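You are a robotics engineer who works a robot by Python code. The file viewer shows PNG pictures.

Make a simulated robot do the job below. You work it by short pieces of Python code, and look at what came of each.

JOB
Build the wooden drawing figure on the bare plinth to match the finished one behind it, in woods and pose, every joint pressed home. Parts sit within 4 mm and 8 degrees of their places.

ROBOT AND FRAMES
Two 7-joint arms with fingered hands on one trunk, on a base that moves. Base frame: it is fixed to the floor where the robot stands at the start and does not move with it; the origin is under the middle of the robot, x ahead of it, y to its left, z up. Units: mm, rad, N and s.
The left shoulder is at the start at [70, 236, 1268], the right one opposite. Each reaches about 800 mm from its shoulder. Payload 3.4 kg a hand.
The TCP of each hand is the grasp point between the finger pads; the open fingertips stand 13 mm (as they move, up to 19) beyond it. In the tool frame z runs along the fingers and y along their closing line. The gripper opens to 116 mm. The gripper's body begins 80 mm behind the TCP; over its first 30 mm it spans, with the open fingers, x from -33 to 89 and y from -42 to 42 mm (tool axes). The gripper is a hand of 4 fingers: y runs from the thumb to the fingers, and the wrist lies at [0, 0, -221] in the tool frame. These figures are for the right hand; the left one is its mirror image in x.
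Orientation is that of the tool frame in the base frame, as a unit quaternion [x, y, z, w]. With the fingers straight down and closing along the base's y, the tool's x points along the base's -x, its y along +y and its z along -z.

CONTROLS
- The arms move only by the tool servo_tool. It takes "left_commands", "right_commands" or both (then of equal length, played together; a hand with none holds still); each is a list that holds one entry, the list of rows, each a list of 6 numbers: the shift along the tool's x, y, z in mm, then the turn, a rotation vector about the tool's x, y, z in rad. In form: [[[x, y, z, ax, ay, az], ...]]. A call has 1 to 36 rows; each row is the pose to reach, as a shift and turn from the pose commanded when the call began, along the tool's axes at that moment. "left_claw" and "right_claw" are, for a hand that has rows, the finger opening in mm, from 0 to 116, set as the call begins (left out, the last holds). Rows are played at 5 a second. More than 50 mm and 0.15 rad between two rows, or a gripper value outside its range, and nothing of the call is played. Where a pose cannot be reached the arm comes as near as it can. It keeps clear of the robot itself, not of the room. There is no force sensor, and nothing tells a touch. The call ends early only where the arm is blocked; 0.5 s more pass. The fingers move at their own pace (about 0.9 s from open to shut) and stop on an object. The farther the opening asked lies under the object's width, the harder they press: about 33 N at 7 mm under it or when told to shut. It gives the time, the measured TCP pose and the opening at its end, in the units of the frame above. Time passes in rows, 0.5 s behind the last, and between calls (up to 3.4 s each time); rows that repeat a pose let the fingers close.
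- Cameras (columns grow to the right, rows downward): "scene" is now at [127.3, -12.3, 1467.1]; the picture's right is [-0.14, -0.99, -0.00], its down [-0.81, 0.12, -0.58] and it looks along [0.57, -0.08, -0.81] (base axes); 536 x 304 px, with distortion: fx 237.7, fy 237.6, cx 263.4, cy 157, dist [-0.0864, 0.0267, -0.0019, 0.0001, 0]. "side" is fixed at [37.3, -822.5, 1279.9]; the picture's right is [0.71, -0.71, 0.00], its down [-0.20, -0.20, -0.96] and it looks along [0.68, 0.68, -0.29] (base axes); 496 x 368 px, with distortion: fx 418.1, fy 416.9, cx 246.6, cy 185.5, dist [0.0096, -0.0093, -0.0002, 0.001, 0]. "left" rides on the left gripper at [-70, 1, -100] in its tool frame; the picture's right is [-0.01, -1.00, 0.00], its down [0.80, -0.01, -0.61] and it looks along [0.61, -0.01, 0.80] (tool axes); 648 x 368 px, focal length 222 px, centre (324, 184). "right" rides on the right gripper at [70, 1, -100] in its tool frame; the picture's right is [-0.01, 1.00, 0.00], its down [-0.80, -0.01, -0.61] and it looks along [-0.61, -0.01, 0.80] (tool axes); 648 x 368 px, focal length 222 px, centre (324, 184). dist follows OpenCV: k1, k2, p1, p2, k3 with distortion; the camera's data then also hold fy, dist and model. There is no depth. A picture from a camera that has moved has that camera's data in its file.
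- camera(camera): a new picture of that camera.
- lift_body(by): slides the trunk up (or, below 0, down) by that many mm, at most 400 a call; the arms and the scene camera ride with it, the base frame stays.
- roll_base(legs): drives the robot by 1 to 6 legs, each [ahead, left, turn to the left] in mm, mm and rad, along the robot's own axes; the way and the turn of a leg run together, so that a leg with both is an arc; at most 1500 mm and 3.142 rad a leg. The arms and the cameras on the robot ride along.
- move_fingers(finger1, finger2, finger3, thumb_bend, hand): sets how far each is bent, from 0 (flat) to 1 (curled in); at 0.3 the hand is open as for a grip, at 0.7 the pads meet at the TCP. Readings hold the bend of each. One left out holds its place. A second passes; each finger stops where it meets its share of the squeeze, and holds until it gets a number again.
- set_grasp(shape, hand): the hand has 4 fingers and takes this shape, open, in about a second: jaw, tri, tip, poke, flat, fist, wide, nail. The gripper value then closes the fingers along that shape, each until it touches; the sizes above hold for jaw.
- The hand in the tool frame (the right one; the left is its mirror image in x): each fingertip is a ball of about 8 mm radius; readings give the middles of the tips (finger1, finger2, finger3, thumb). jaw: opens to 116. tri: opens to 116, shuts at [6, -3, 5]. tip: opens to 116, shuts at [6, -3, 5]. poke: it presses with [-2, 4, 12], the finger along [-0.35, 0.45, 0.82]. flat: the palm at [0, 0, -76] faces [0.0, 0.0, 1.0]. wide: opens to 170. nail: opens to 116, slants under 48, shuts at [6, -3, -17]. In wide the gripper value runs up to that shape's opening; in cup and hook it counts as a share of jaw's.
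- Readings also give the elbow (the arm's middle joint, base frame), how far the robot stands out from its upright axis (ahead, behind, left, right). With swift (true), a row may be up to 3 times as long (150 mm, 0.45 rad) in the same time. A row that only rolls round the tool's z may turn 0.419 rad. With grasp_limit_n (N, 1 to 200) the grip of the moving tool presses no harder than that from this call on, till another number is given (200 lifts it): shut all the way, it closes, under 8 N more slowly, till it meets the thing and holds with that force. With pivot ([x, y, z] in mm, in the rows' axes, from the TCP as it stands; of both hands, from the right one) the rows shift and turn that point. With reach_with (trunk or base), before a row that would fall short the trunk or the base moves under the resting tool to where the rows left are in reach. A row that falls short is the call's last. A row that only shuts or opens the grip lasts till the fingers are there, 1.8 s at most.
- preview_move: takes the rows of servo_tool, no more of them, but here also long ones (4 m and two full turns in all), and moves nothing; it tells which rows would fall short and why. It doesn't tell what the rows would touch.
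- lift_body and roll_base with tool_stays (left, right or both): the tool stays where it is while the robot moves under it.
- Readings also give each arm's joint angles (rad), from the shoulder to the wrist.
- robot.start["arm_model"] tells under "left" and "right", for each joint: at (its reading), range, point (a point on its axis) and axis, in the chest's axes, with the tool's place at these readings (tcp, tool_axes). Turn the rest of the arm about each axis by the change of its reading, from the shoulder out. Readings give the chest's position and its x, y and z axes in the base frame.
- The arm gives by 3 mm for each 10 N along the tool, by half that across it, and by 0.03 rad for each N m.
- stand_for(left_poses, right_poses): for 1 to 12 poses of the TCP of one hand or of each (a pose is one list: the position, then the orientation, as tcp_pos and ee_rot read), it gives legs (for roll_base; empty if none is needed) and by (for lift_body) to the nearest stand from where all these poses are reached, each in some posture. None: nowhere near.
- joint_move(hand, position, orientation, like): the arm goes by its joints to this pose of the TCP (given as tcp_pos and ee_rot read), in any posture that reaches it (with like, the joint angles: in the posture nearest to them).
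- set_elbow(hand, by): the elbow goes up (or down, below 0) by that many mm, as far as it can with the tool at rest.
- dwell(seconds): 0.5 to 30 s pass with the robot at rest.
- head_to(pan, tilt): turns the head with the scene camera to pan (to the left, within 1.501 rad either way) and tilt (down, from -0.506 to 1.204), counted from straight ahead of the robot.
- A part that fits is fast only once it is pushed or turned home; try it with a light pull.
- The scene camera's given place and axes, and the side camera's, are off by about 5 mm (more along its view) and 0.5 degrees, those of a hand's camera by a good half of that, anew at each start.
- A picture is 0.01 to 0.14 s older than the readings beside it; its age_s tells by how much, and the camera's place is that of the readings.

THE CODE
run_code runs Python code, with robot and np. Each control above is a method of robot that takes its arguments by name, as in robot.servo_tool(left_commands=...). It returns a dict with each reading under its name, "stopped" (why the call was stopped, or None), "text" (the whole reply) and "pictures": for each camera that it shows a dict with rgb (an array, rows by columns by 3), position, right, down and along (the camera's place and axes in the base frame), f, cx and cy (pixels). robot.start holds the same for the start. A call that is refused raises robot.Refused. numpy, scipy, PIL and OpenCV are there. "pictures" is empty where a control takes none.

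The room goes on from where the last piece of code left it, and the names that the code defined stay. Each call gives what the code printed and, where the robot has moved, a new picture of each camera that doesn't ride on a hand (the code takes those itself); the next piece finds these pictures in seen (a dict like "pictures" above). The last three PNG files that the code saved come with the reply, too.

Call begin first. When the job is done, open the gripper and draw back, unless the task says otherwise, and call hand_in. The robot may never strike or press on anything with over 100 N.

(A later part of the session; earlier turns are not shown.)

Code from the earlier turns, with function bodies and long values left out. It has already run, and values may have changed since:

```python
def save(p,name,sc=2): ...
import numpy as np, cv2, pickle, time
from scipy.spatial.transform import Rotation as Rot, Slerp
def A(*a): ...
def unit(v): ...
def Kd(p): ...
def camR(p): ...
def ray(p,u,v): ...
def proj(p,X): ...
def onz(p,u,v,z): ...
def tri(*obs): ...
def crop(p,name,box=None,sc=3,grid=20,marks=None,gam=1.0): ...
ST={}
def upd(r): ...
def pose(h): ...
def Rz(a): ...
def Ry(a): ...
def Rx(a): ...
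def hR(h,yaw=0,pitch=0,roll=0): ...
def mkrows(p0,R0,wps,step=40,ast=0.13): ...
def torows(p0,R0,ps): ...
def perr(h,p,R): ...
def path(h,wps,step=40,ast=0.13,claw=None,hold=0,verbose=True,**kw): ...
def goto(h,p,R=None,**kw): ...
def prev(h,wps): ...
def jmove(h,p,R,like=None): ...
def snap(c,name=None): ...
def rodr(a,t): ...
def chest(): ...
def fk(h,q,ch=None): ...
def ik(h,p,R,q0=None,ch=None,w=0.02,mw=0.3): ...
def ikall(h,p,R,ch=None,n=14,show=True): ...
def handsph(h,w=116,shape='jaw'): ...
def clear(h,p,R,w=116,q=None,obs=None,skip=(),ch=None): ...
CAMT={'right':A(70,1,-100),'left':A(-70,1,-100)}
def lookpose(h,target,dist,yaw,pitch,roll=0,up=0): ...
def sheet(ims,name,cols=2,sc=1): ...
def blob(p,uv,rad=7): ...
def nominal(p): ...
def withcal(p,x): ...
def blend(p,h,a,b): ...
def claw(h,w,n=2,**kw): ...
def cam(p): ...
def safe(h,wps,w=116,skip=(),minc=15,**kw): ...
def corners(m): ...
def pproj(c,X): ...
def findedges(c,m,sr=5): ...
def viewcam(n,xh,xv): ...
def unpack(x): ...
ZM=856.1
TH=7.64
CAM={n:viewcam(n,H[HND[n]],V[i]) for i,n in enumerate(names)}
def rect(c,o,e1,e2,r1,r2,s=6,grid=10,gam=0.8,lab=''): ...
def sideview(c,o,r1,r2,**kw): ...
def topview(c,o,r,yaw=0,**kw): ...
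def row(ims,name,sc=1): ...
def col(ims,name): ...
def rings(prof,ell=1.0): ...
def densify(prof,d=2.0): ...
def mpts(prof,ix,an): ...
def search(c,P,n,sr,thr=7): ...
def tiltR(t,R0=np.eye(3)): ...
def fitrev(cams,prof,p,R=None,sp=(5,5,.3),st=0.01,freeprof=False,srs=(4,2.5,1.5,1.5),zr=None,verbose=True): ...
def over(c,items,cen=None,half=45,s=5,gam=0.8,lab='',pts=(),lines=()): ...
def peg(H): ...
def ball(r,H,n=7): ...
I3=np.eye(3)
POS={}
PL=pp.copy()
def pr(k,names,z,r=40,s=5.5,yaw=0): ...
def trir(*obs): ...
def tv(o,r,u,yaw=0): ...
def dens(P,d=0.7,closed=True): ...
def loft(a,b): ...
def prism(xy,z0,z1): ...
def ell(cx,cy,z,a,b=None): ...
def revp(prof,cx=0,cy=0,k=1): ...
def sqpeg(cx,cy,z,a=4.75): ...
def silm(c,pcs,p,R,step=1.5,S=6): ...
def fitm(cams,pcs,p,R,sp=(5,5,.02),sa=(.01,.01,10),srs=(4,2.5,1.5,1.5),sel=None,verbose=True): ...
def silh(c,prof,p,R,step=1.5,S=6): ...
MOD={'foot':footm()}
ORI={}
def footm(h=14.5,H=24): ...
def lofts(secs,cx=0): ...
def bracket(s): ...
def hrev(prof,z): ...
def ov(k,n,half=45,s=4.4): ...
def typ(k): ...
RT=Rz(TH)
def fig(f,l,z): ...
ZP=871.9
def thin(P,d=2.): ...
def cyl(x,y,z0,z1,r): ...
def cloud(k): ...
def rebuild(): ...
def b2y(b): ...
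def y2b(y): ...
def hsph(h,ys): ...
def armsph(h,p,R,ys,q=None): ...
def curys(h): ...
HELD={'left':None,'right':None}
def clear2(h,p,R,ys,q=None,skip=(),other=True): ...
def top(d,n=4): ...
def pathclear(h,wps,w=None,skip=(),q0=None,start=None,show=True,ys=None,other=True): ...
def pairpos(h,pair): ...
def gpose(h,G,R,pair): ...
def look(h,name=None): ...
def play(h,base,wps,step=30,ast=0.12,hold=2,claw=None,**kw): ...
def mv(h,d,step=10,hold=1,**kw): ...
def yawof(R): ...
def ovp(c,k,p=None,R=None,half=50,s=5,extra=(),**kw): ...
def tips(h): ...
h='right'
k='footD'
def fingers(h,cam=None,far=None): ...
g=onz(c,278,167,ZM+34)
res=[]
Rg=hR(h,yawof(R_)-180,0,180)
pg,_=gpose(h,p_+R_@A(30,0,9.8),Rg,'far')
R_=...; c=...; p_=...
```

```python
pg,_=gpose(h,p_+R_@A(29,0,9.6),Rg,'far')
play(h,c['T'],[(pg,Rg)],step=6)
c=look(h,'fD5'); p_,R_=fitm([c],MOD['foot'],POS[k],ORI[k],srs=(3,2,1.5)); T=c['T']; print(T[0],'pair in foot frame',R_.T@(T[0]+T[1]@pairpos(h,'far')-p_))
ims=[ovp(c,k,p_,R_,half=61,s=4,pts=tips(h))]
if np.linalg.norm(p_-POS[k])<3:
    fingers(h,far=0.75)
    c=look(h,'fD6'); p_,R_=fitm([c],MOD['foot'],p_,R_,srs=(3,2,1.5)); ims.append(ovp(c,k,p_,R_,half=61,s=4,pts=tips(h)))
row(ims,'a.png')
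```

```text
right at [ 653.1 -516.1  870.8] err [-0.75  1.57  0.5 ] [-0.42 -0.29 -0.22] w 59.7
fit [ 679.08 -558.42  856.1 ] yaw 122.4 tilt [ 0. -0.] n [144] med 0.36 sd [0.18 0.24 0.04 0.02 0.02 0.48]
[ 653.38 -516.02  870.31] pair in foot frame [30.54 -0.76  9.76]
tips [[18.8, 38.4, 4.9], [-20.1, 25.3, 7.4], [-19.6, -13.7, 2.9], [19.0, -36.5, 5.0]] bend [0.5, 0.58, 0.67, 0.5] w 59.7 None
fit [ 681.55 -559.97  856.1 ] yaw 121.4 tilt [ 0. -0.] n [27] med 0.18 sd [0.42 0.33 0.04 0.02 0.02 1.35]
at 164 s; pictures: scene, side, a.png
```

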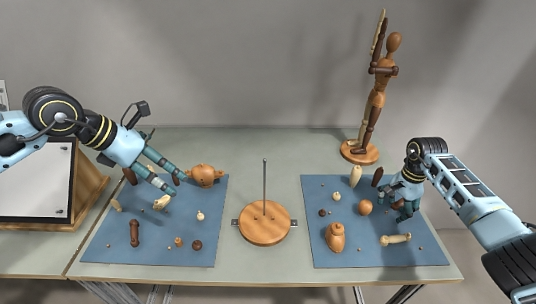

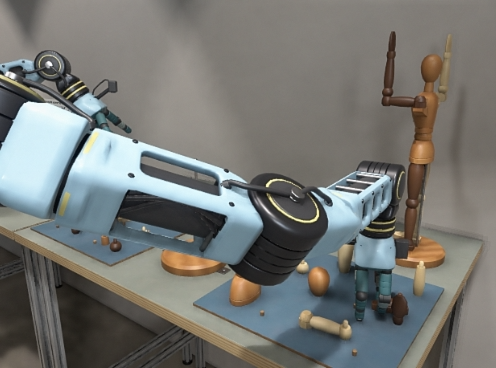

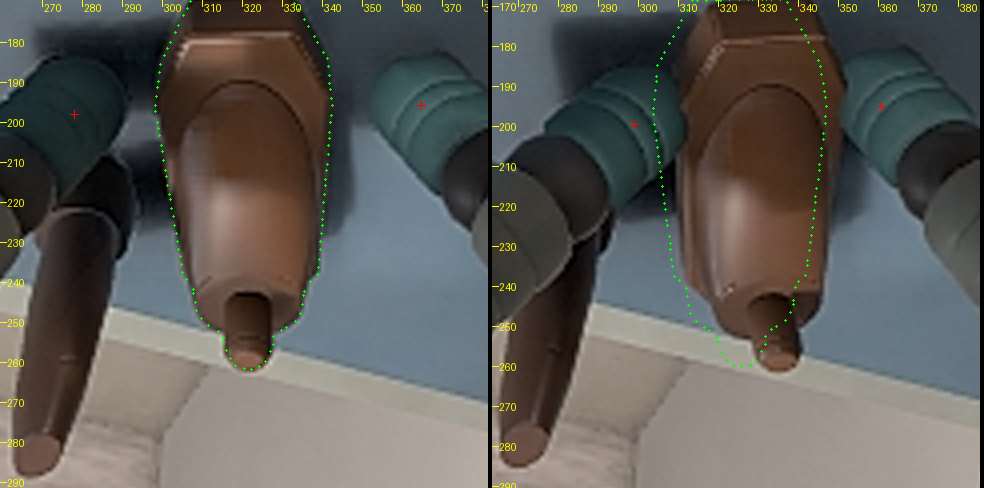

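```python
p_,R_=fitm([c],MOD['foot'],p_+R_@A(0,-5.5,0),R_,srs=(3,2,1.5)); T=c['T']; tp,tR=T[1].T@(p_-T[0]),T[1].T@R_
mv(h,(0,0,24),step=6,hold=1)
c=look(h,'fD7'); T=c['T']; p_,R_=fitm([c],MOD['foot'],T[0]+T[1]@tp,T[1]@tR,sp=(2,2,2),sa=(4,4,4),srs=(3,2,1.5)); print(T[0],ST['right_fingertips'],tp,T[1].T@(p_-T[0]))
row([c['rgb'],ovp(c,k,p_,R_,half=61,s=3,pts=tips(h))],'a.png')
```

```text
fit [ 684.72 -558.05  856.1 ] yaw 120.9 tilt [ 0. -0.] n [95] med 0.53 sd [0.22 0.25 0.04 0.02 0.02 0.58]
right at [ 653.3 -516.4  893.2] err [ 1.   1.1 -3.4] [ 0.22  0.4  -0.1 ] w 59.7
fit [ 683.36 -556.77  876.49] yaw 119.6 tilt [7.94 4.11] n [124] med 0.31 sd [0.65 0.84 0.61 1.35 1.3  0.59]
[ 653.02 -515.87  892.56] [[18.8, 38.4, 4.9], [-18.8, 26.4, 8.1], [-18.9, -12.3, 3.4], [19.0, -36.5, 5.0]] [-51.53   5.82  17.1 ] [-50.64   4.41  16.35]
at 165 s; pictures: scene, side, a.png
```

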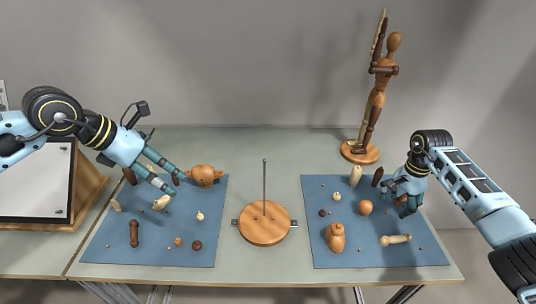

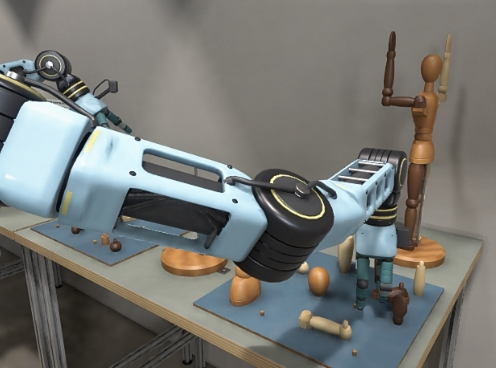

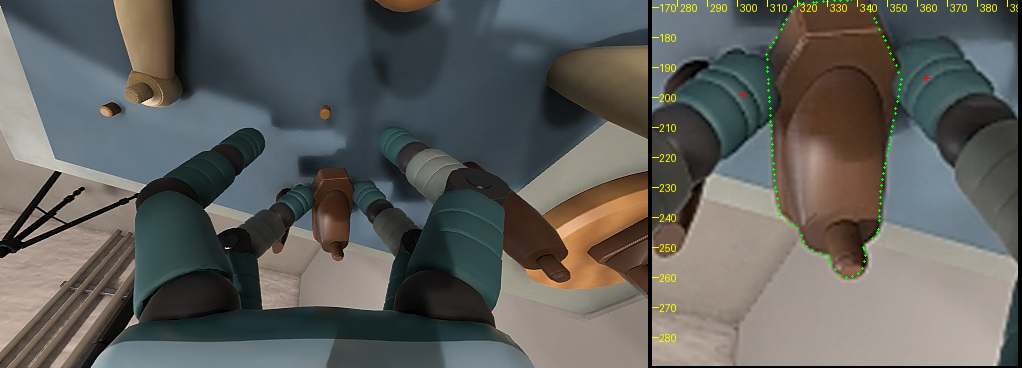

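```python
T=c['T']; tp,tR=T[1].T@(p_-T[0]),T[1].T@R_; HELD[h]=(k,tp,tR)
ZT=850.9
Rp=hR(h,TH+2,0,180); pp_=fig(-92,-70,ZT+3.0)-Rp@tp; print(pp_)
p0,R0=pose(h)
ok=safe(h,[(p0+A(-5,8,75),R0),(A(600,-400,990),hR(h,-30,0,180)),(A(pp_[0],pp_[1],985),Rp)],minc=3,hold=1)
print(ST['right_joint angles'])
if ok:
    print(top(clear2(h,pp_,Rp,(38,28)),5))
    safe(h,[(pp_+A(0,0,25),Rp)],minc=3,hold=2,step=15)
    c=look(h,'fD8'); T=c['T']; p_,R_=fitm([c],MOD['foot'],T[0]+T[1]@tp,T[1]@tR,sp=(1,1,1),sa=(2,2,2),srs=(3,2,1.5)); print(T[0],ST['right_fingertips'],tp,T[1].T@(p_-T[0]))
    row([c['rgb'],ovp(c,k,p_,R_,half=61,s=3,pts=tips(h))],'a.png')
```

```text
[ 431.99 -226.88  870.25]
clear [('handD', 8.0), ('mpegs', 34.4), ('table', 36.5), ('shinD', 38.6)] ikerr 0.0 margin 0.10 q [ 1.43  0.61 -1.47  1.98 -1.67  1.63  2.9 ]
right at [ 430.4 -230.7  987.7] err [-1.59 -3.82  2.7 ] [ 0.01 -0.11  0.34] w 59.7
[1.185, 0.572, -1.204, 2.0, -1.813, 1.831, 2.868]
[('table', 1.1), ('plinth', 25.8), ('pelvis', 51.5), ('rod', 107.6), ('mpegs', 120.0)]
clear [('table', 26.1), ('plinth', 27.9), ('pelvis', 60.3), ('rod', 107.2)] ikerr 0.0 margin 0.14 q [ 1.1   0.59 -1.39  1.92 -1.97  1.61  2.82]
right at [ 431.4 -226.3  894. ] err [-0.59  0.58 -1.25] [-0.01  0.11 -0.12] w 59.7
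fit [ 479.8  -211.7   875.81] yaw -171.6 tilt [2.25 8.46] n [120] med 0.37 sd [1.11 0.34 0.6  0.85 1.53 0.61]
[ 431.24 -225.38  893.2 ] [[18.8, 38.4, 4.9], [-19.1, 27.3, 8.2], [-19.1, -10.7, 3.4], [19.0, -36.5, 5.0]] [-50.64   4.41  16.35] [-50.2    5.47  17.27]
at 171 s; pictures: scene, side, a.png
```

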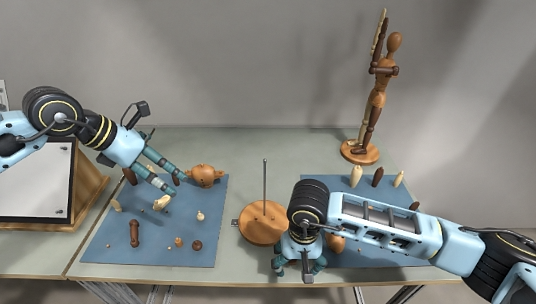

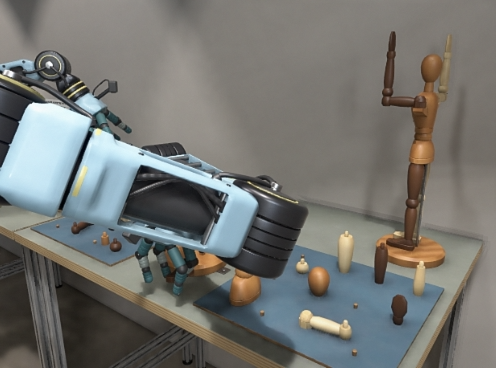

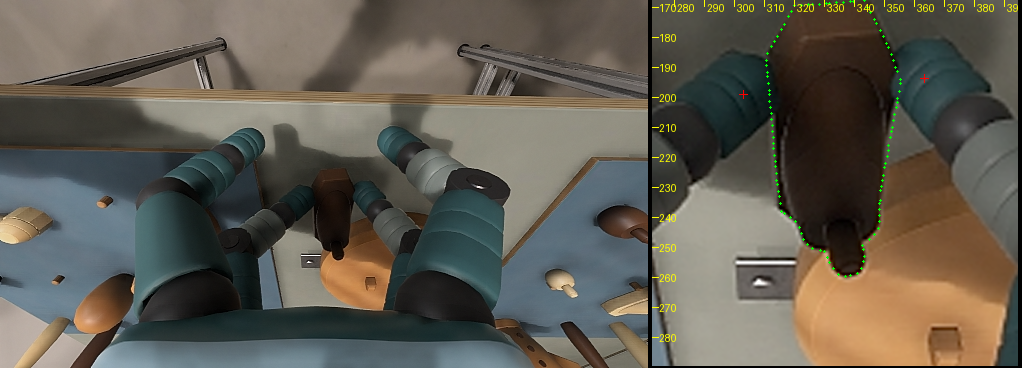

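```python
mv(h,(0,0,-22.5),step=5,hold=2)
fingers(h,far=y2b(33)); HELD[h]=None
mv(h,(0,0,30),step=10,hold=2)
c=look(h,'fD9'); POS[k],ORI[k]=fitm([c],MOD['foot'],A(p_[0],p_[1],ZT),Rz(yawof(R_)),srs=(5,3,2,1.5)); rebuild()
row([c['rgb'],ovp(c,k,half=61,s=3,pts=tips(h))],'a.png')
```

```text
right at [ 432.3 -227.1  871.1] err [ 0.9 -0.8 -0.4] [0. 0. 0.] w 59.7
tips [[18.8, 38.4, 4.9], [-19.2, 35.1, 5.2], [-18.9, -33.4, 4.0], [19.0, -36.5, 5.0]] bend [0.5, 0.51, 0.53, 0.5] w 59.7 None
right at [ 431.7 -225.7  901.3] err [-0.6  1.5  0.3] [0. 0. 0.] w 59.7
fit [ 476.63 -215.15  850.9 ] yaw -177.5 tilt [-0.  0.] n [112] med 0.32 sd [0.37 0.19 0.04 0.02 0.02 0.5 ]
at 174 s; pictures: scene, side, a.png
```

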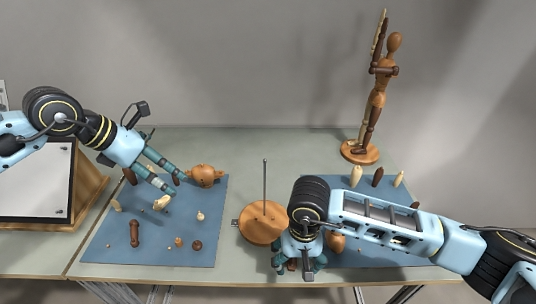

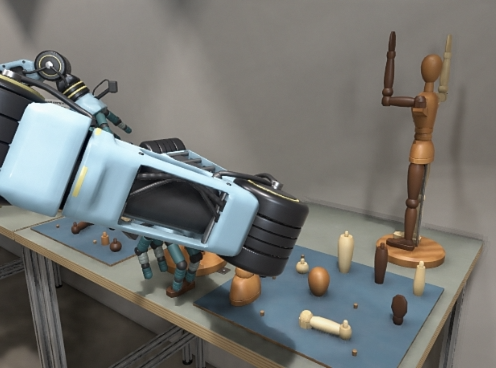

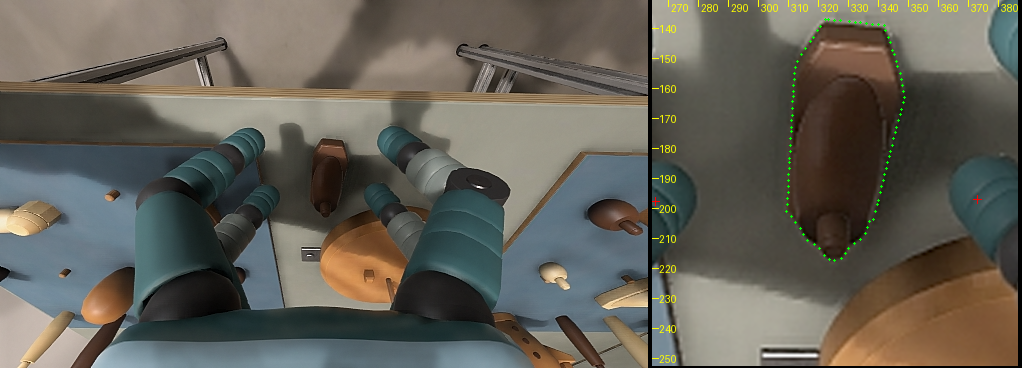

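```python
def fitheld(h,cams,sp=(1,1,1),sa=(2,2,2),T=None,srs=(3,2,1.5),sel=None):
    k,tp,tR=HELD[h]; T=T or [c for c in cams if c['hand']==h][0]['T']
    p,R=fitm(cams,MOD[typ(k)],T[0]+T[1]@tp,T[1]@tR,sp=sp,sa=sa,srs=srs,sel=sel); return p,R,T
def sethold(h,k,p,R,T): HELD[h]=(k,T[1].T@(p-T[0]),T[1].T@R); print('in hand',HELD[h][1])
claw(h,40,3)
Rg=hR(h,yawof(ORI[k])-180,6.5,180); pg,_=gpose(h,POS[k]+ORI[k]@A(1.5,0,14.1),Rg,'far'); print(top(clear2(h,pg,Rg,(28,28))))
play(h,c['T'],[(pg+A(0,0,30),Rg),(pg+A(0,0,12),Rg)],step=10)
c=look(h); p_,R_=fitm([c],MOD['foot'],POS[k],ORI[k],srs=(3,2,1.5)); print(ST['right_joint angles'])
if np.linalg.norm(p_-POS[k])<2.5:
    Rg=hR(h,yawof(R_)-180,6.5,180); pg,_=gpose(h,p_+R_@A(1.5,0,14.1),Rg,'far')
    play(h,c['T'],[(pg,Rg)],step=4)
    c=look(h); p_,R_=fitm([c],MOD['foot'],p_,R_,srs=(3,2,1.5)); ims=[ovp(c,k,p_,R_,half=61,s=4,pts=tips(h))]; print(R_.T@(c['T'][0]+c['T'][1]@pairpos(h,'far')-p_))
    claw(h,0,5); print(ST['right_fingertips'],ST['right_width'])
    sethold(h,k,p_,R_,c['T'])
    mv(h,(0,0,24),step=6)
    c=look(h,'fD10'); p_,R_,T=fitheld(h,[c]); print(ST['right_fingertips'],ST['right_width']); ims.append(ovp(c,k,p_,R_,half=61,s=4,pts=tips(h))); row(ims,'a.png')
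```

```text
[('table', -3.8), ('footD', 7.6), ('plinth', 22.4), ('pelvis', 48.8)]
right at [ 456.4 -215.2  880. ] err [0.65 0.85 0.58] [-0.05  0.19  0.28] w 39.4
fit [ 477.44 -215.81  850.89] yaw -176.8 tilt [-0. -0.] n [136] med 0.49 sd [0.31 0.16 0.04 0.02 0.02 0.46]
[1.028, 0.532, -1.356, 1.874, -2.145, 1.607, 2.93]
right at [ 455.4 -218.6  866.7] err [-1.18 -1.62 -0.71] [-0.03 -0.38 -0.46] w 39.4
fit [ 475.84 -215.39  850.88] yaw -177.2 tilt [-0. -0.] n [122] med 0.32 sd [0.25 0.16 0.04 0.02 0.02 0.34]
[ 0.77  0.55 13.52]
[[19.2, 15.1, 4.1], [-18.8, 15.7, 3.8], [-18.5, -15.1, 3.2], [18.8, -14.4, 3.5]] 20.0
in hand [-18.15   0.55  18.11]
right at [ 456.3 -220.   891.8] err [ 0.3 -2.6 -0.8] [ 0.    0.23 -0.11] w 20.0
fit [ 479.86 -217.55  873.35] yaw -177.4 tilt [0.03 0.79] n [109] med 0.36 sd [0.89 0.52 0.54 1.31 1.91 0.87]
[[19.2, 15.1, 4.1], [-18.8, 15.7, 3.8], [-18.5, -15.1, 3.2], [18.8, -14.4, 3.5]] 20.0
at 182 s; pictures: scene, side, a.png
```

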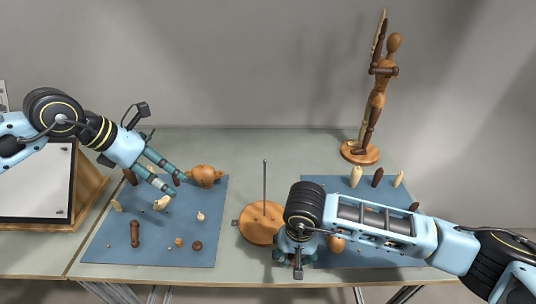

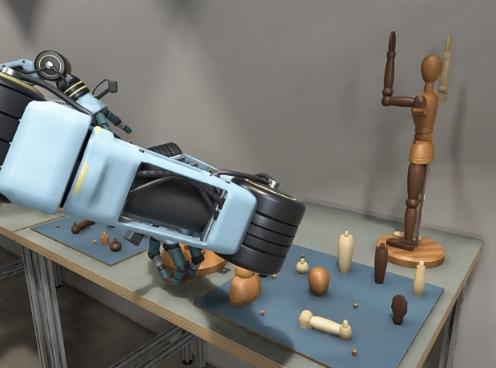

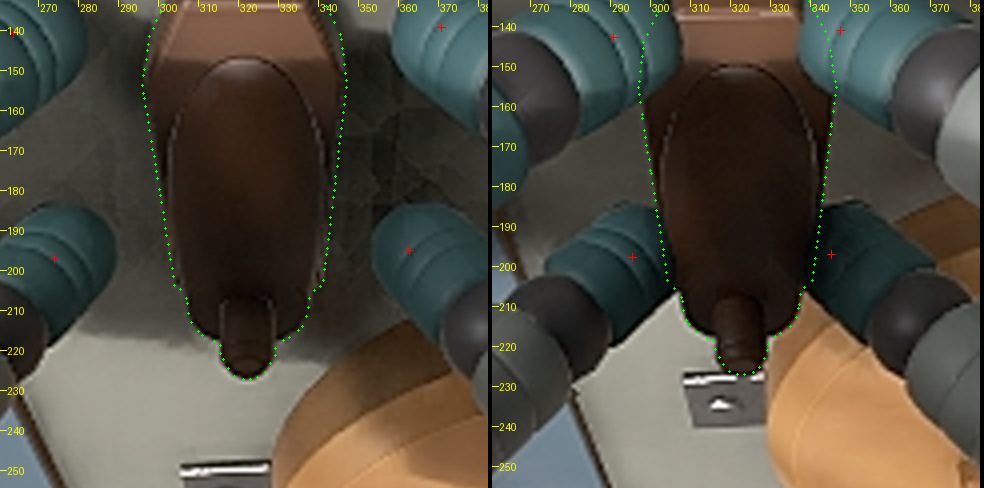

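```python
sethold(h,k,p_,R_,T)
o=A(PL[0],PL[1],878)
for pts in([(-26.3,2.3),(-24,.3),(-22.5,2.3),(-23.6,.3)],[(22.6,2.4),(23.8,0),(26.5,2.3),(25.4,.4)]):
    X,r=trir(*[(CAM[n],tv(o,a,b,TH)) for n,(a,b) in zip(['pR0','pR1','pL0','pL1'],pts)]); print(RT.T@(X-A(PL[0],PL[1],0)),r)
MOD['plinth']=revp([(0,75),(15.07,75),(21.05,69.5)]); PLP=A(PL[0],PL[1],850.85)
RF=Rz(TH+180)
def toolfor(h,p,R):
    k,tp,tR=HELD[h]; Rt=R@tR.T; return p-Rt@tp,Rt
tgt=fig(0,-24,ZP)
pt_,Rt_=toolfor(h,tgt,RF); print(pt_,top(clear2(h,pt_,Rt_,(16,16)),4),top(clear2(h,pt_,Rt_,(28,28)),4))
p0,R0=pose(h)
if safe(h,[(p0+A(0,0,40),R0),(pt_+RT@A(-30,0,40),Rt_),(pt_+RT@A(-22,0,16),Rt_)],minc=2,hold=2,step=15):
    c=look(h,'fD11'); p_,R_,T=fitheld(h,[c]); pl,_=fitm([c],MOD['plinth'],PLP,I3,sp=(2,2,1),sa=(.1,.1,.01),srs=(3,2,1.5)); print(pl-PLP)
    row([over(c,[(MOD['foot'],p_,R_),(MOD['plinth'],pl,I3),(sqpeg(0,24,0)+sqpeg(0,-24,0),pl+A(0,0,21.05),RT)],cen=p_,half=(140,100),s=4.5,pts=[fig(13.5,0,ZP)+pl-PLP])],'a.png')
```

```text
in hand [-21.14   0.15  20.89]
[  0.12  23.73 881.97] [0.34, 0.62, 0.12, 0.24]
[ -0.05 -24.   882.53] [0.05, 0.16, 0.01, 0.22]
[ 543.04 -159.83  890.12] [('plinth', 0.4), ('rod', 8.0), ('table', 18.6), ('pelvis', 90.6)] [('plinth', 0.4), ('rod', 7.5), ('table', 18.4), ('pelvis', 84.6)]
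clear [('plinth', 16.0), ('rod', 24.3), ('table', 33.8), ('pelvis', 60.2)] ikerr 0.0 margin 0.08 q [ 1.1   0.3  -1.27  1.5  -2.13  1.61  2.67]
right at [ 522.1 -160.1  905.4] err [ 0.86  2.65 -0.72] [-0.07  0.1  -0.02] w 20.0
fit [ 546.13 -155.76  886.82] yaw -172.4 tilt [-0.58  0.09] n [94] med 0.25 sd [0.75 0.57 0.53 1.46 1.62 0.88]
fit [ 562.86 -132.17  850.46] yaw 0.0 tilt [-0.02 -0.  ] n [216] med 0.12 sd [0.12 0.11 0.23 0.18 0.16 0.02]
[-0.19  0.27 -0.39]
at 185 s; pictures: scene, side, a.png
```

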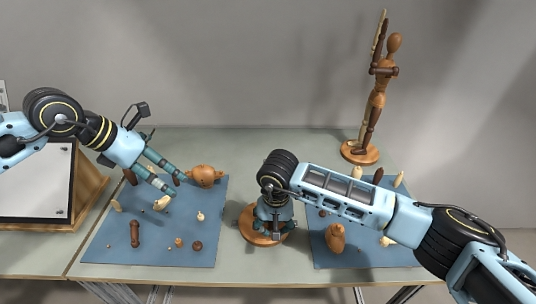

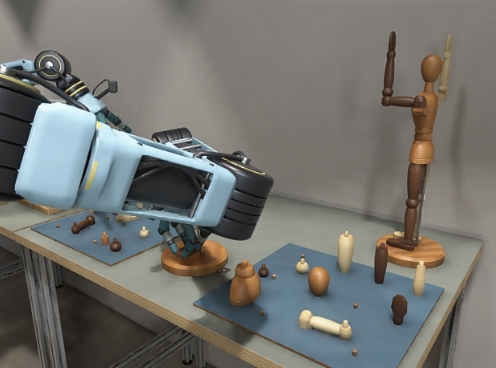

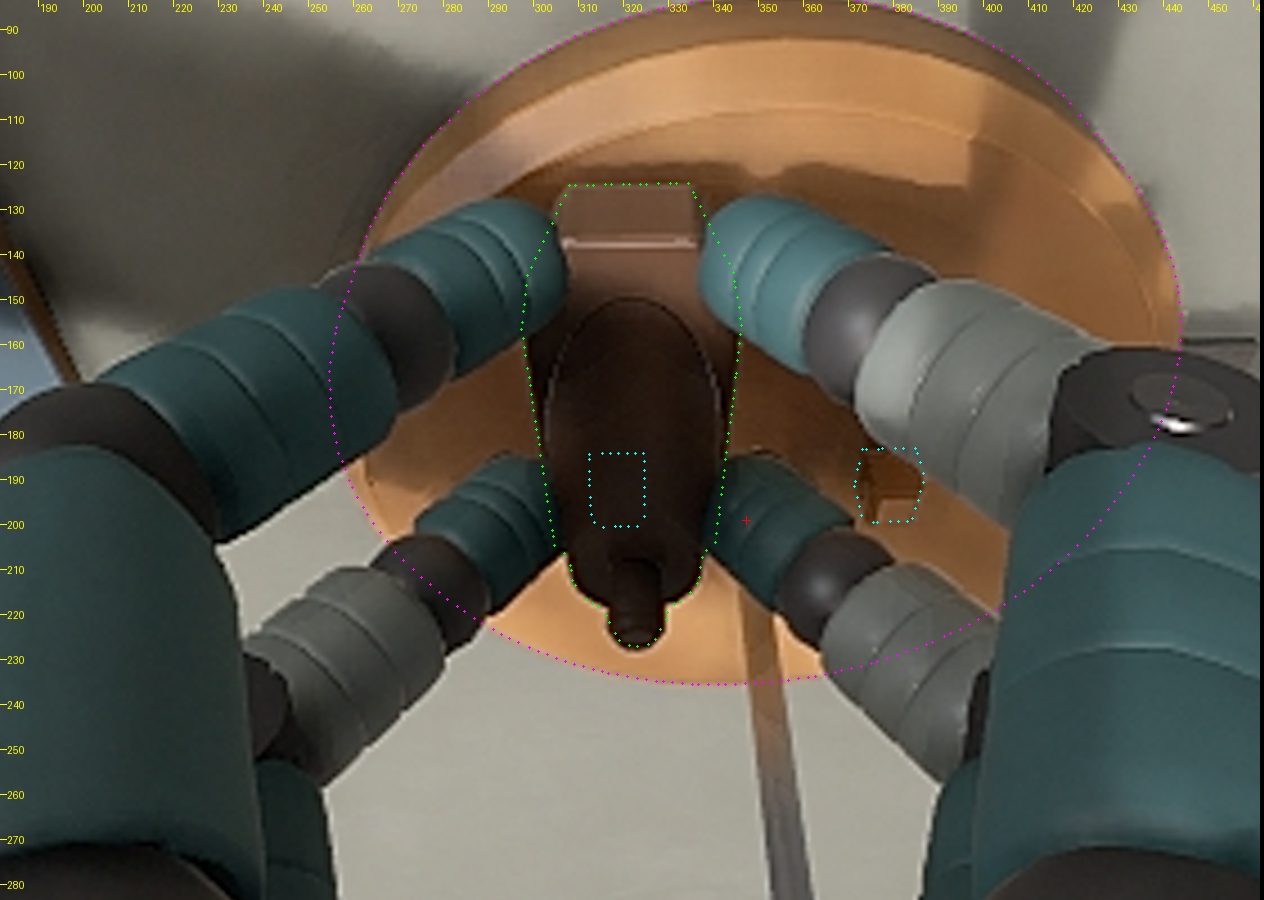

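```python
def obspose(h,X,az,dist,el,pitch=45):
    """camera-under pose: camera at dist from X, looking along heading az, el deg down"""
    R=hR(h,az,pitch,180); C=A(X)-dist*(Rz(az)@A(np.cos(np.radians(el)),0,-np.sin(np.radians(el)))); return C-R@CAMT[h],R
X=fig(-5,-24,885)
for az in(-82,-65):
  for dist in(190,215,240):
    for el in(10,15):
        p,R=obspose('left',X,az,dist,el); print(az,dist,el,p.round(),top(clear2('left',p,R,(94,94)),3),top(clear2('left',p,R,(50,50)),3))
print(ST['left_joint angles']); ikall('left',*obspose('left',X,-82,215,12));
```

```text
-82 190 10 [553. -90. 897.] [('otherarm', 13.4), ('elbowL', 22.9), ('table', 28.4)] [('plinth', 0.9), ('otherarm', 8.6), ('table', 15.7)]
-82 190 15 [553. -94. 913.] [('otherarm', 8.4), ('elbowL', 39.3), ('plinth', 44.4)] [('otherarm', -0.9), ('plinth', 16.3), ('rod', 28.8)]
-82 215 10 [550. -66. 901.] [('elbowL', 25.9), ('otherarm', 32.4), ('table', 32.8)] [('plinth', 13.5), ('table', 20.1), ('otherarm', 25.6)]
-82 215 15 [550. -70. 919.] [('otherarm', 26.3), ('elbowL', 43.6), ('table', 51.1)] [('otherarm', 12.6), ('plinth', 25.9), ('table', 38.4)]
-82 240 10 [546. -42. 905.] [('table', 37.1), ('kneeD', 38.3), ('elbowL', 40.6)] [('table', 24.4), ('plinth', 34.7), ('kneeD', 39.8)]
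-82 240 15 [547. -46. 926.] [('chest', 43.6), ('otherarm', 48.1), ('elbowL', 55.9)] [('otherarm', 33.3), ('plinth', 43.6), ('table', 44.8)]
-65 190 10 [534. -96. 897.] [('otherarm', 9.3), ('kneeD', 21.1), ('table', 28.4)] [('otherarm', -7.1), ('plinth', 0.5), ('table', 15.7)]
-65 190 15 [535. -99. 913.] [('otherarm', 11.7), ('kneeD', 37.1), ('plinth', 41.8)] [('otherarm', -14.3), ('plinth', 16.3), ('rod', 28.5)]
-65 215 10 [524. -74. 901.] [('kneeD', 21.2), ('otherarm', 27.4), ('table', 32.8)] [('otherarm', 9.4), ('plinth', 12.8), ('table', 20.1)]
-65 215 15 [525. -77. 919.] [('otherarm', 26.0), ('kneeD', 39.3), ('table', 51.1)] [('otherarm', -5.7), ('plinth', 26.0), ('table', 38.4)]
-65 240 10 [513. -51. 905.] [('neck', 29.1), ('kneeD', 34.5), ('table', 37.1)] [('table', 24.4), ('otherarm', 24.7), ('neck', 29.1)]
-65 240 15 [515. -55. 926.] [('otherarm', 42.6), ('neck', 49.8), ('kneeD', 50.2)] [('otherarm', 12.4), ('plinth', 43.6), ('table', 44.8)]
[1.363, 1.201, -1.169, 1.894, -1.478, 1.185, -1.735]
  q [ 1.17  0.65 -1.45  1.3  -1.11  0.97  0.36] mg 1.04 elbow [ 258.  212. 1131.]
  q [ 0.78  0.48 -0.77  1.3  -1.63  1.3   0.43] mg 0.70 elbow [ 236.  174. 1054.]
  q [ 1.57  0.59 -2.08  1.3  -0.5   0.76  0.09] mg 0.49 elbow [ 282.  203. 1204.]
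  q [ 0.59  0.16 -0.26  1.3  -2.09  1.62  0.34] mg 0.39 elbow [ 228.  101. 1010.]
  q [ 0.81  0.51 -0.84  1.3   1.57 -1.26 -2.71] mg 0.30 elbow [ 238.  181. 1062.]
at 185 s; pictures: none, as the robot has not moved
```

```python
po,Ro=obspose('left',X,-82,215,14)
ok=True
for w in[(A(510,70,1070),hR('left',-60,40,-90)),(A(520,40,1020),hR('left',-80,45,-179)),(po+A(-5,35,50),Ro),(po,Ro)]:
    ok=ok and safe('left',[w],hold=1); print(ST['left_joint angles'])
if ok:
    cl=look('left','fD12l'); c=look(h,'fD12'); row([cl['rgb'][::-1,::-1]],'b.png')
    row([sideview(cl,fig(-10,-24,ZP),(-70,70),(-25,60),s=9)],'a.png')
```

```text
clear [('otherarm', 92.7), ('neck', 132.7), ('uarmD', 139.9), ('rod', 144.5)] ikerr 0.0 margin 0.65 q [ 1.32  1.17 -1.2   1.78 -1.23  1.15 -0.66]
left at [ 511.2   66.9 1070.6] err [ 1.2 -3.1  0.6] [0.39 0.01 0.27] w 169.9
[1.293, 1.176, -1.173, 1.803, -1.255, 1.152, -0.634]
clear [('chest', 89.5), ('otherarm', 104.0), ('neck', 112.7), ('kneeD', 122.1)] ikerr 0.0 margin 0.75 q [ 1.27  0.99 -1.29  1.51 -1.03  1.22  0.39]
left at [ 519.7   38.5 1020.2] err [-0.3 -1.5  0.2] [-0.12  0.11 -0.1 ] w 169.9
[1.278, 0.997, -1.304, 1.522, -1.021, 1.208, 0.387]
clear [('chest', 60.3), ('otherarm', 70.5), ('kneeD', 83.7), ('elbowL', 97.3)] ikerr 0.0 margin 0.82 q [ 1.23  0.77 -1.37  1.4  -1.1   1.08  0.41]
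left at [545.8 -33.5 966.3] err [0.82 0.71 0.5 ] [-0.19 -0.22 -0.01] w 169.9
[1.222, 0.778, -1.356, 1.414, -1.101, 1.087, 0.41]
clear [('otherarm', 27.7), ('elbowL', 40.0), ('table', 47.6), ('chest', 49.4)] ikerr 0.0 margin 0.94 q [ 1.15  0.65 -1.4   1.32 -1.15  0.99  0.39]
left at [548.3 -68.2 914. ] err [-1.68  1.01 -1.8 ] [ 0.24 -0.11 -0.04] w 169.9
[1.15, 0.67, -1.398, 1.351, -1.157, 0.988, 0.398]
at 193 s; pictures: scene, side, b.png, a.png
```

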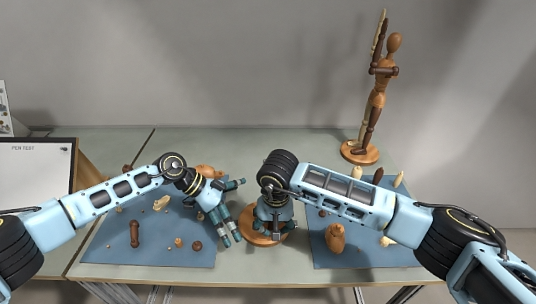

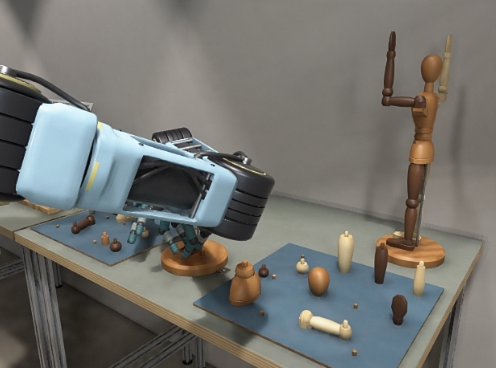

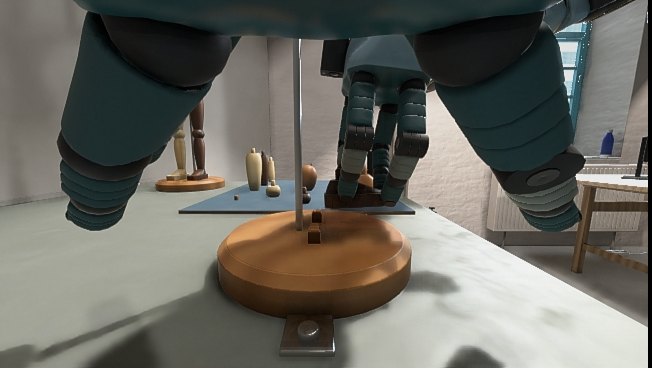

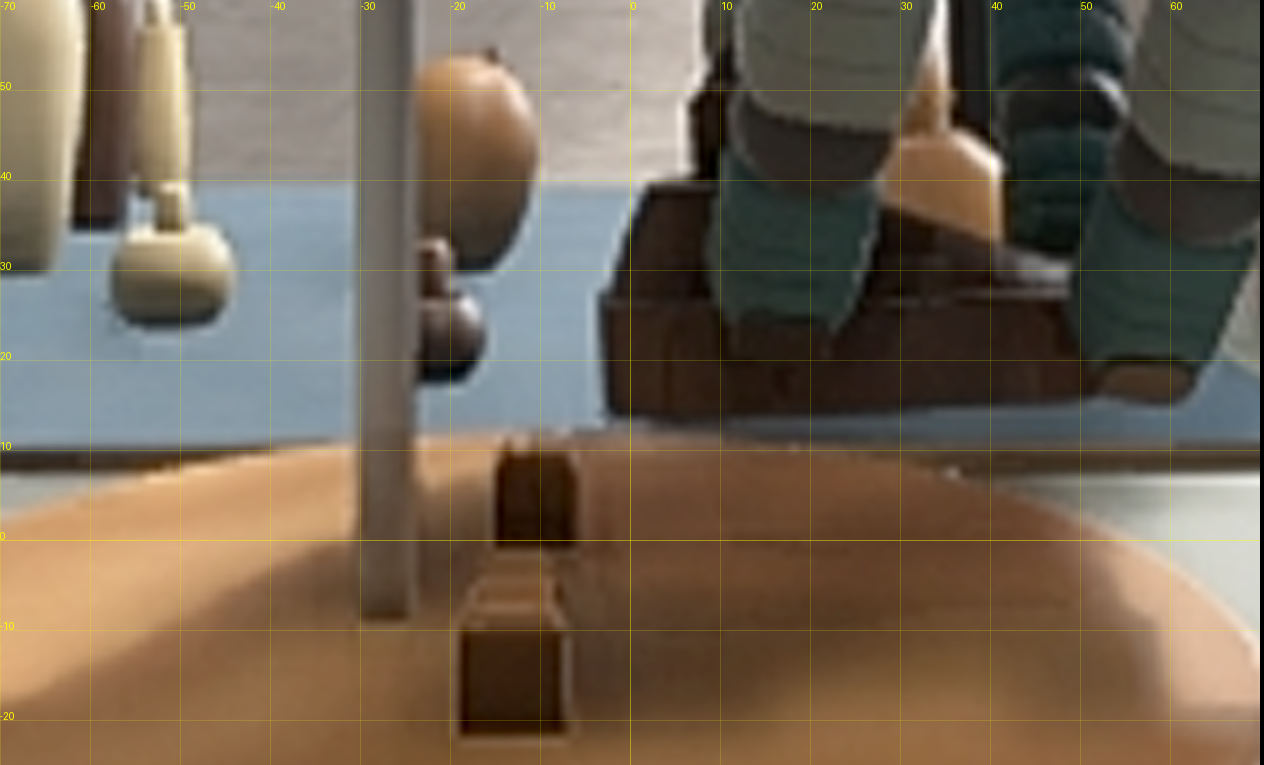

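```python
lib=r'''
def world(k): return [g@ORI[k].T+POS[k] for g in MOD[typ(k)]]
def plinthm(): return [g+PLP for g in MOD['plinth']]
def localize(c,pcs,sp=.8,sel=None,verbose=True):
    o=np.concatenate(pcs).mean(0); p,_=fitm([c],[g-o for g in pcs],o,I3,sp=(sp,sp,sp),sa=(.01,.01,.01),srs=(2.5,1.5),verbose=False,sel=sel); d=p-o
    q=dict(c); q['position']=c['position']-d; q['T']=(c['T'][0]-d,c['T'][1])
    if verbose: print('loc',c['hand'],d)
    return q
def upright(c,im): return im[::-1,::-1] if c['down'][2]>0.3 else im
def ovr(c,items,cen,half=45,s=5,**kw):
    im=over(c,items,cen=cen,half=half,s=s,**kw); return np.ascontiguousarray(upright(c,im))
def report(p,R,tgt,Rt):
    d=RT.T@(p-tgt); a=np.degrees(RT.T@Rot.from_matrix(R@Rt.T).as_rotvec()); print('offset f,l,z',d,'rot about f,l,z',a); return d,a
'''
open('lib10.py','w').write(lib); exec(lib)
def measure(h,ref,tgt,Rt,extra=(),half=45,s=5,sp=(1.5,1.5,1.5),sa=(3,3,3),sel=None,cen=None,name='a.png',use=('left','right')):
    cs=[localize(look(x),ref) for x in use]
    p,R,T=fitheld(h,cs,sp=sp,sa=sa,sel=sel); d,a=report(p,R,tgt,Rt); k=HELD[h][0]
    row([ovr(c,[(MOD[typ(k)],p,R)]+list(extra),tgt+A(0,0,18) if cen is None else cen,half=half,s=s) for c in cs],name)
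    return p,R,T,cs
PG2=[(sqpeg(0,24,0)+sqpeg(0,-24,0),A(PL[0],PL[1],ZP),RT)]
p_,R_,T,cs=measure(h,plinthm(),tgt,RF,PG2,half=55,s=6,cen=tgt+RT@A(-25,0,18))
```

```text
loc left [ 0.34  0.2  -0.01]
loc right [-0.28  0.37 -0.11]
fit [ 544.02 -156.09  888.41] yaw -170.1 tilt [ 3.23 -2.12] n [89, 92] med 0.29 sd [0.23 0.48 0.2  1.04 0.56 0.72]
offset f,l,z [-22.01   3.09  16.51] rot about f,l,z [2.58 2.87 2.21]
at 193 s; pictures: a.png
```

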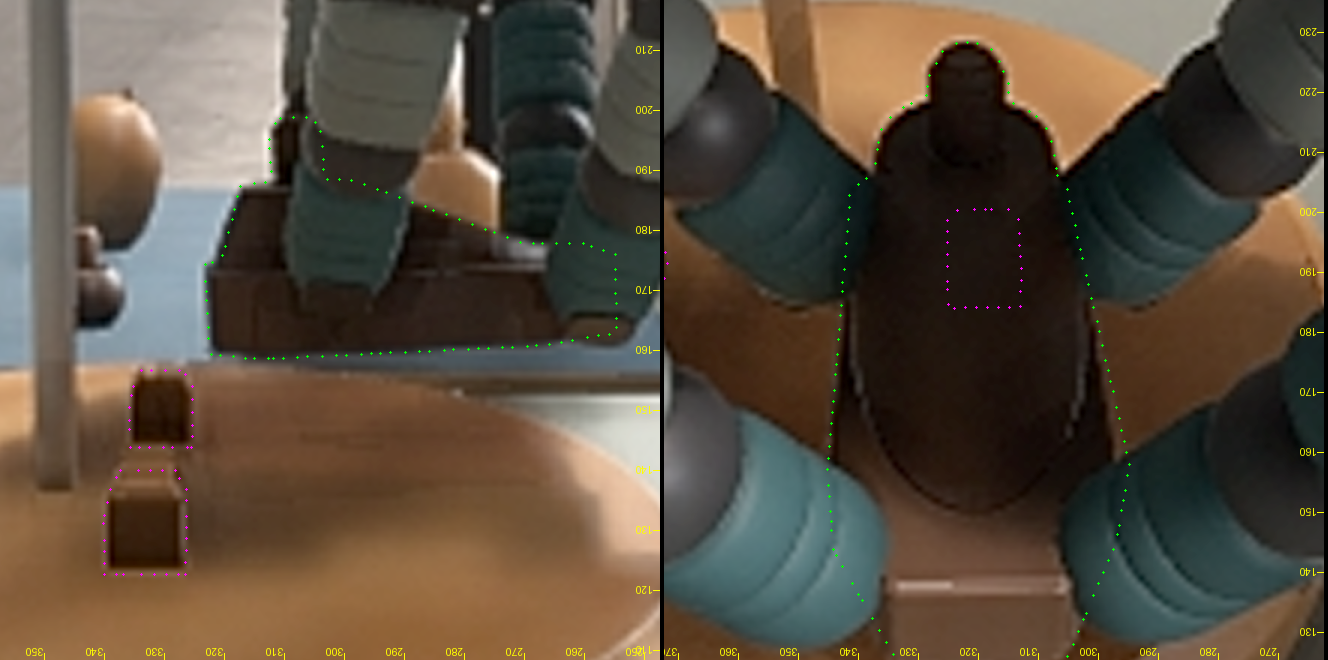

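```python
def symm(h):
    k,tp,tR=HELD[h]; y=A(0,np.sign(tR[1,1]),0); z=tR[:,2].copy(); z[1]=0; z=unit(z); HELD[h]=(k,tp,np.c_[np.cross(y,z),y,z])
def align(h,p,R,T,tgt,Rt,dz,rot=True,step=8,via=None):
    """move the tool so that the held part (now at p,R) comes to tgt + dz"""
    dR=Rt@R.T if rot else I3; T1=(A(tgt)+A(0,0,dz)+dR@(T[0]-p),dR@T[1])
    return play(h,T,([] if via is None else [(T1[0]+via,T1[1])])+[T1],step=step,ast=0.05,hold=2)
symm(h); p_,R_,T=fitheld(h,cs,sp=(1.5,1.5,1.5),sa=(.4,3,.5)); report(p_,R_,tgt,RF); sethold(h,k,p_,R_,T)
align(h,p_,R_,T,tgt,RF,13.5)
p_,R_,T,cs=measure(h,plinthm(),tgt,RF,PG2,half=55,s=6,sa=(.4,2,.5),sp=(1,1,1))
```

```text
fit [ 543.98 -156.71  888.38] yaw -171.1 tilt [ 3.35 -0.89] n [84, 93] med 0.29 sd [0.24 0.31 0.23 0.63 0.62 0.52]
offset f,l,z [-22.14   2.48  16.48] rot about f,l,z [1.37 3.18 1.26]
in hand [-19.83   0.33  19.99]
right at [ 542.8 -160.5  901. ] err [-0.58 -1.42 -0.58] [-0.06  0.06  0.27] w 20.2
loc left [ 0.44 -0.02 -0.23]
loc right [ 0.17  0.85 -0.18]
fit [ 564.92 -156.75  884.95] yaw -171.5 tilt [ 0.24 -0.2 ] n [77, 66] med 0.29 sd [0.32 0.3  0.26 0.62 0.73 0.59]
offset f,l,z [-1.38 -0.35 13.05] rot about f,l,z [0.24 0.21 0.88]
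at 194 s; pictures: scene, side, a.png
```

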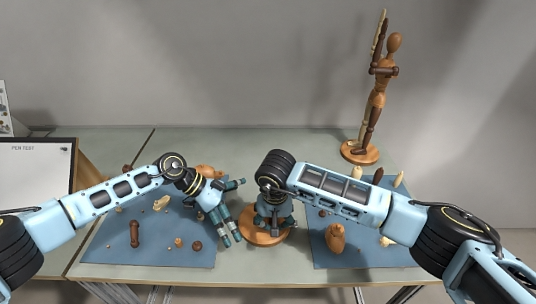

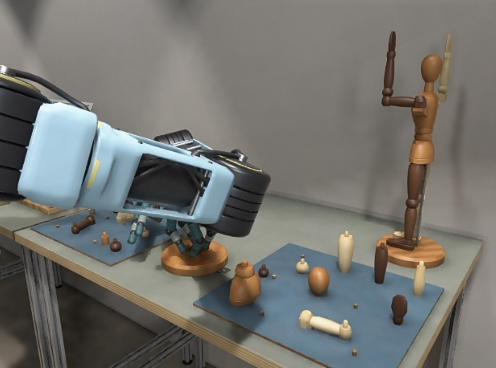

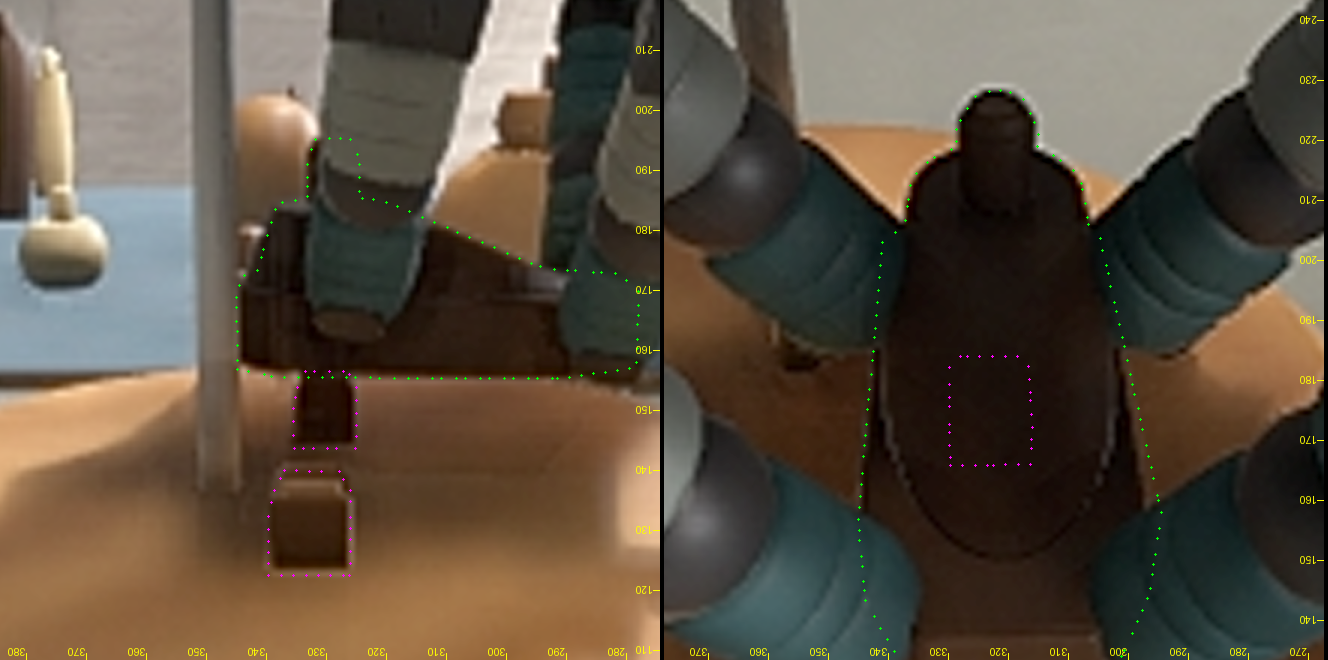

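```python
d,_=report(p_,R_,tgt,RF)
b=pose(h); o=RT@A(-d[0]*.9,-d[1],0)
play(h,b,[(b[0]+o,b[1]),(b[0]+o,b[1]),(b[0]+o+A(0,0,-10),b[1])],step=2,hold=1)
p_,R_,T,cs=measure(h,plinthm(),tgt,RF,PG2,half=55,s=6,sa=(.4,2,.5),sp=(1,1,2)); print(ST['right_fingertips'])
```

```text
offset f,l,z [-1.38 -0.35 13.05] rot about f,l,z [0.24 0.21 0.88]
right at [ 543. -160.  890.] err [-0.99 -0.01 -1.  ] [0. 0. 0.] w 20.2
loc left [ 0.4   0.13 -0.02]
loc right [-0.11  1.15 -0.52]
fit [ 565.39 -156.39  875.37] yaw -173.1 tilt [-0.34 -0.55] n [75, 63] med 0.34 sd [0.37 0.27 0.22 0.63 0.72 0.65]
offset f,l,z [-0.88 -0.05  3.47] rot about f,l,z [ 0.51 -0.41 -0.71]
[[19.6, 14.8, 2.9], [-18.9, 16.3, 2.6], [-19.2, -15.2, 3.9], [18.5, -15.0, 3.4]]
at 196 s; pictures: scene, side, a.png
```

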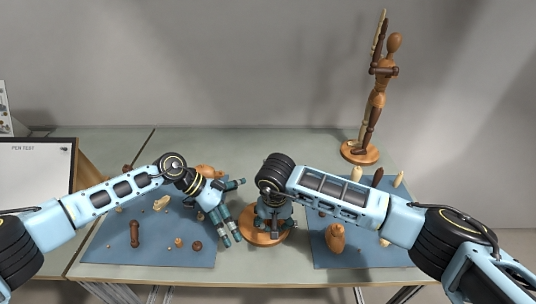

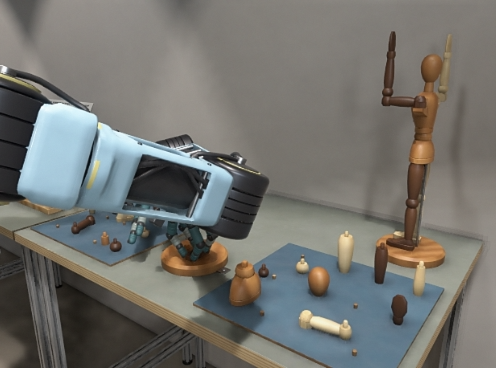

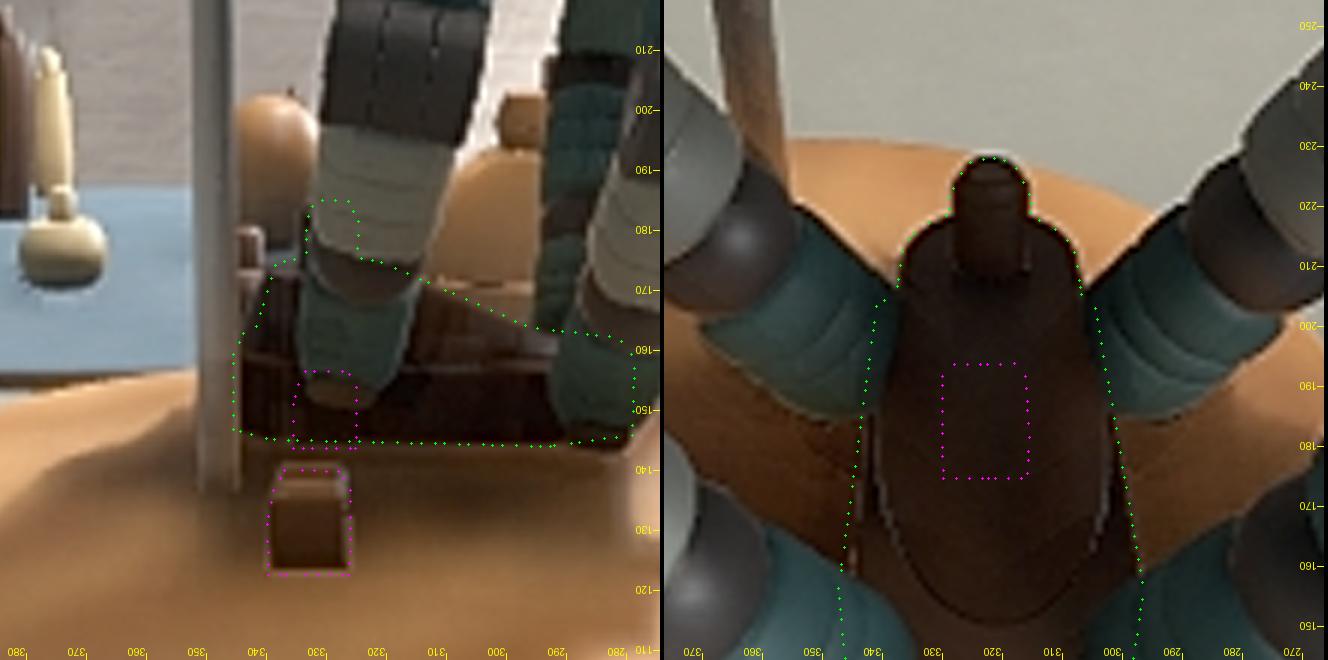

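```python
ims=[]
for i in range(3):
    mv(h,(0,0,-2.5),step=1.25,hold=1)
    p_,R_,T,cs=measure(h,plinthm(),tgt,RF,PG2,half=55,s=6,sa=(.4,2,.5),sp=(1,1,2)); print('T',T[0],ST['right_fingertips'])
    ims.append(sideview(cs[0],tgt,(-25,55),(-8,30),s=7))
row(ims,'a.png')
```

```text
right at [ 543.7 -159.   890.2] err [0.7 1.  2.7] [0.11 0.01 0.01] w 20.2
loc left [ 0.38  0.11 -0.03]
loc right [0.37 0.96 0.51]
fit [ 566.01 -156.16  872.76] yaw -172.9 tilt [-0.09 -0.35] n [45, 57] med 0.34 sd [0.36 0.32 0.27 0.67 0.93 0.8 ]
offset f,l,z [-0.23  0.1   0.86] rot about f,l,z [ 0.33 -0.14 -0.5 ]
T [ 543.28 -159.4   888.99] [[19.6, 14.8, 2.9], [-18.9, 16.3, 2.6], [-19.2, -15.2, 3.9], [18.5, -15.0, 3.4]]
right at [ 543.6 -159.   890.1] err [-0.1  0.   2.4] [0. 0. 0.] w 20.2
loc left [ 0.44  0.08 -0.06]
loc right [0.35 0.98 0.51]
fit [ 565.55 -155.99  872.79] yaw -172.4 tilt [ 1.22 -0.72] n [77, 57] med 0.40 sd [0.47 0.29 0.32 0.63 1.03 0.67]
offset f,l,z [-0.66  0.32  0.89] rot about f,l,z [ 0.87  1.11 -0.02]
T [ 543.23 -159.4   888.86] [[19.6, 14.8, 2.9], [-18.9, 16.3, 2.6], [-19.2, -15.2, 3.9], [18.5, -15.0, 3.4]]
right at [ 543.6 -158.9  889.9] err [0.  0.1 2.3] [ 0.01 -0.11 -0.  ] w 20.3
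loc left [ 0.12 -0.09 -0.43]
loc right [-0.09  0.48  0.39]
fit [ 566.18 -156.1   872.62] yaw -173.0 tilt [-0.13 -0.44] n [41, 54] med 0.23 sd [0.34 0.29 0.24 0.65 0.87 0.74]
offset f,l,z [-0.05  0.14  0.72] rot about f,l,z [ 0.42 -0.18 -0.64]
T [ 543.3  -159.27  888.71] [[19.6, 14.8, 2.9], [-18.9, 16.3, 2.6], [-19.2, -15.2, 3.9], [18.5, -15.0, 3.4]]
at 198 s; pictures: scene, side, a.png
```

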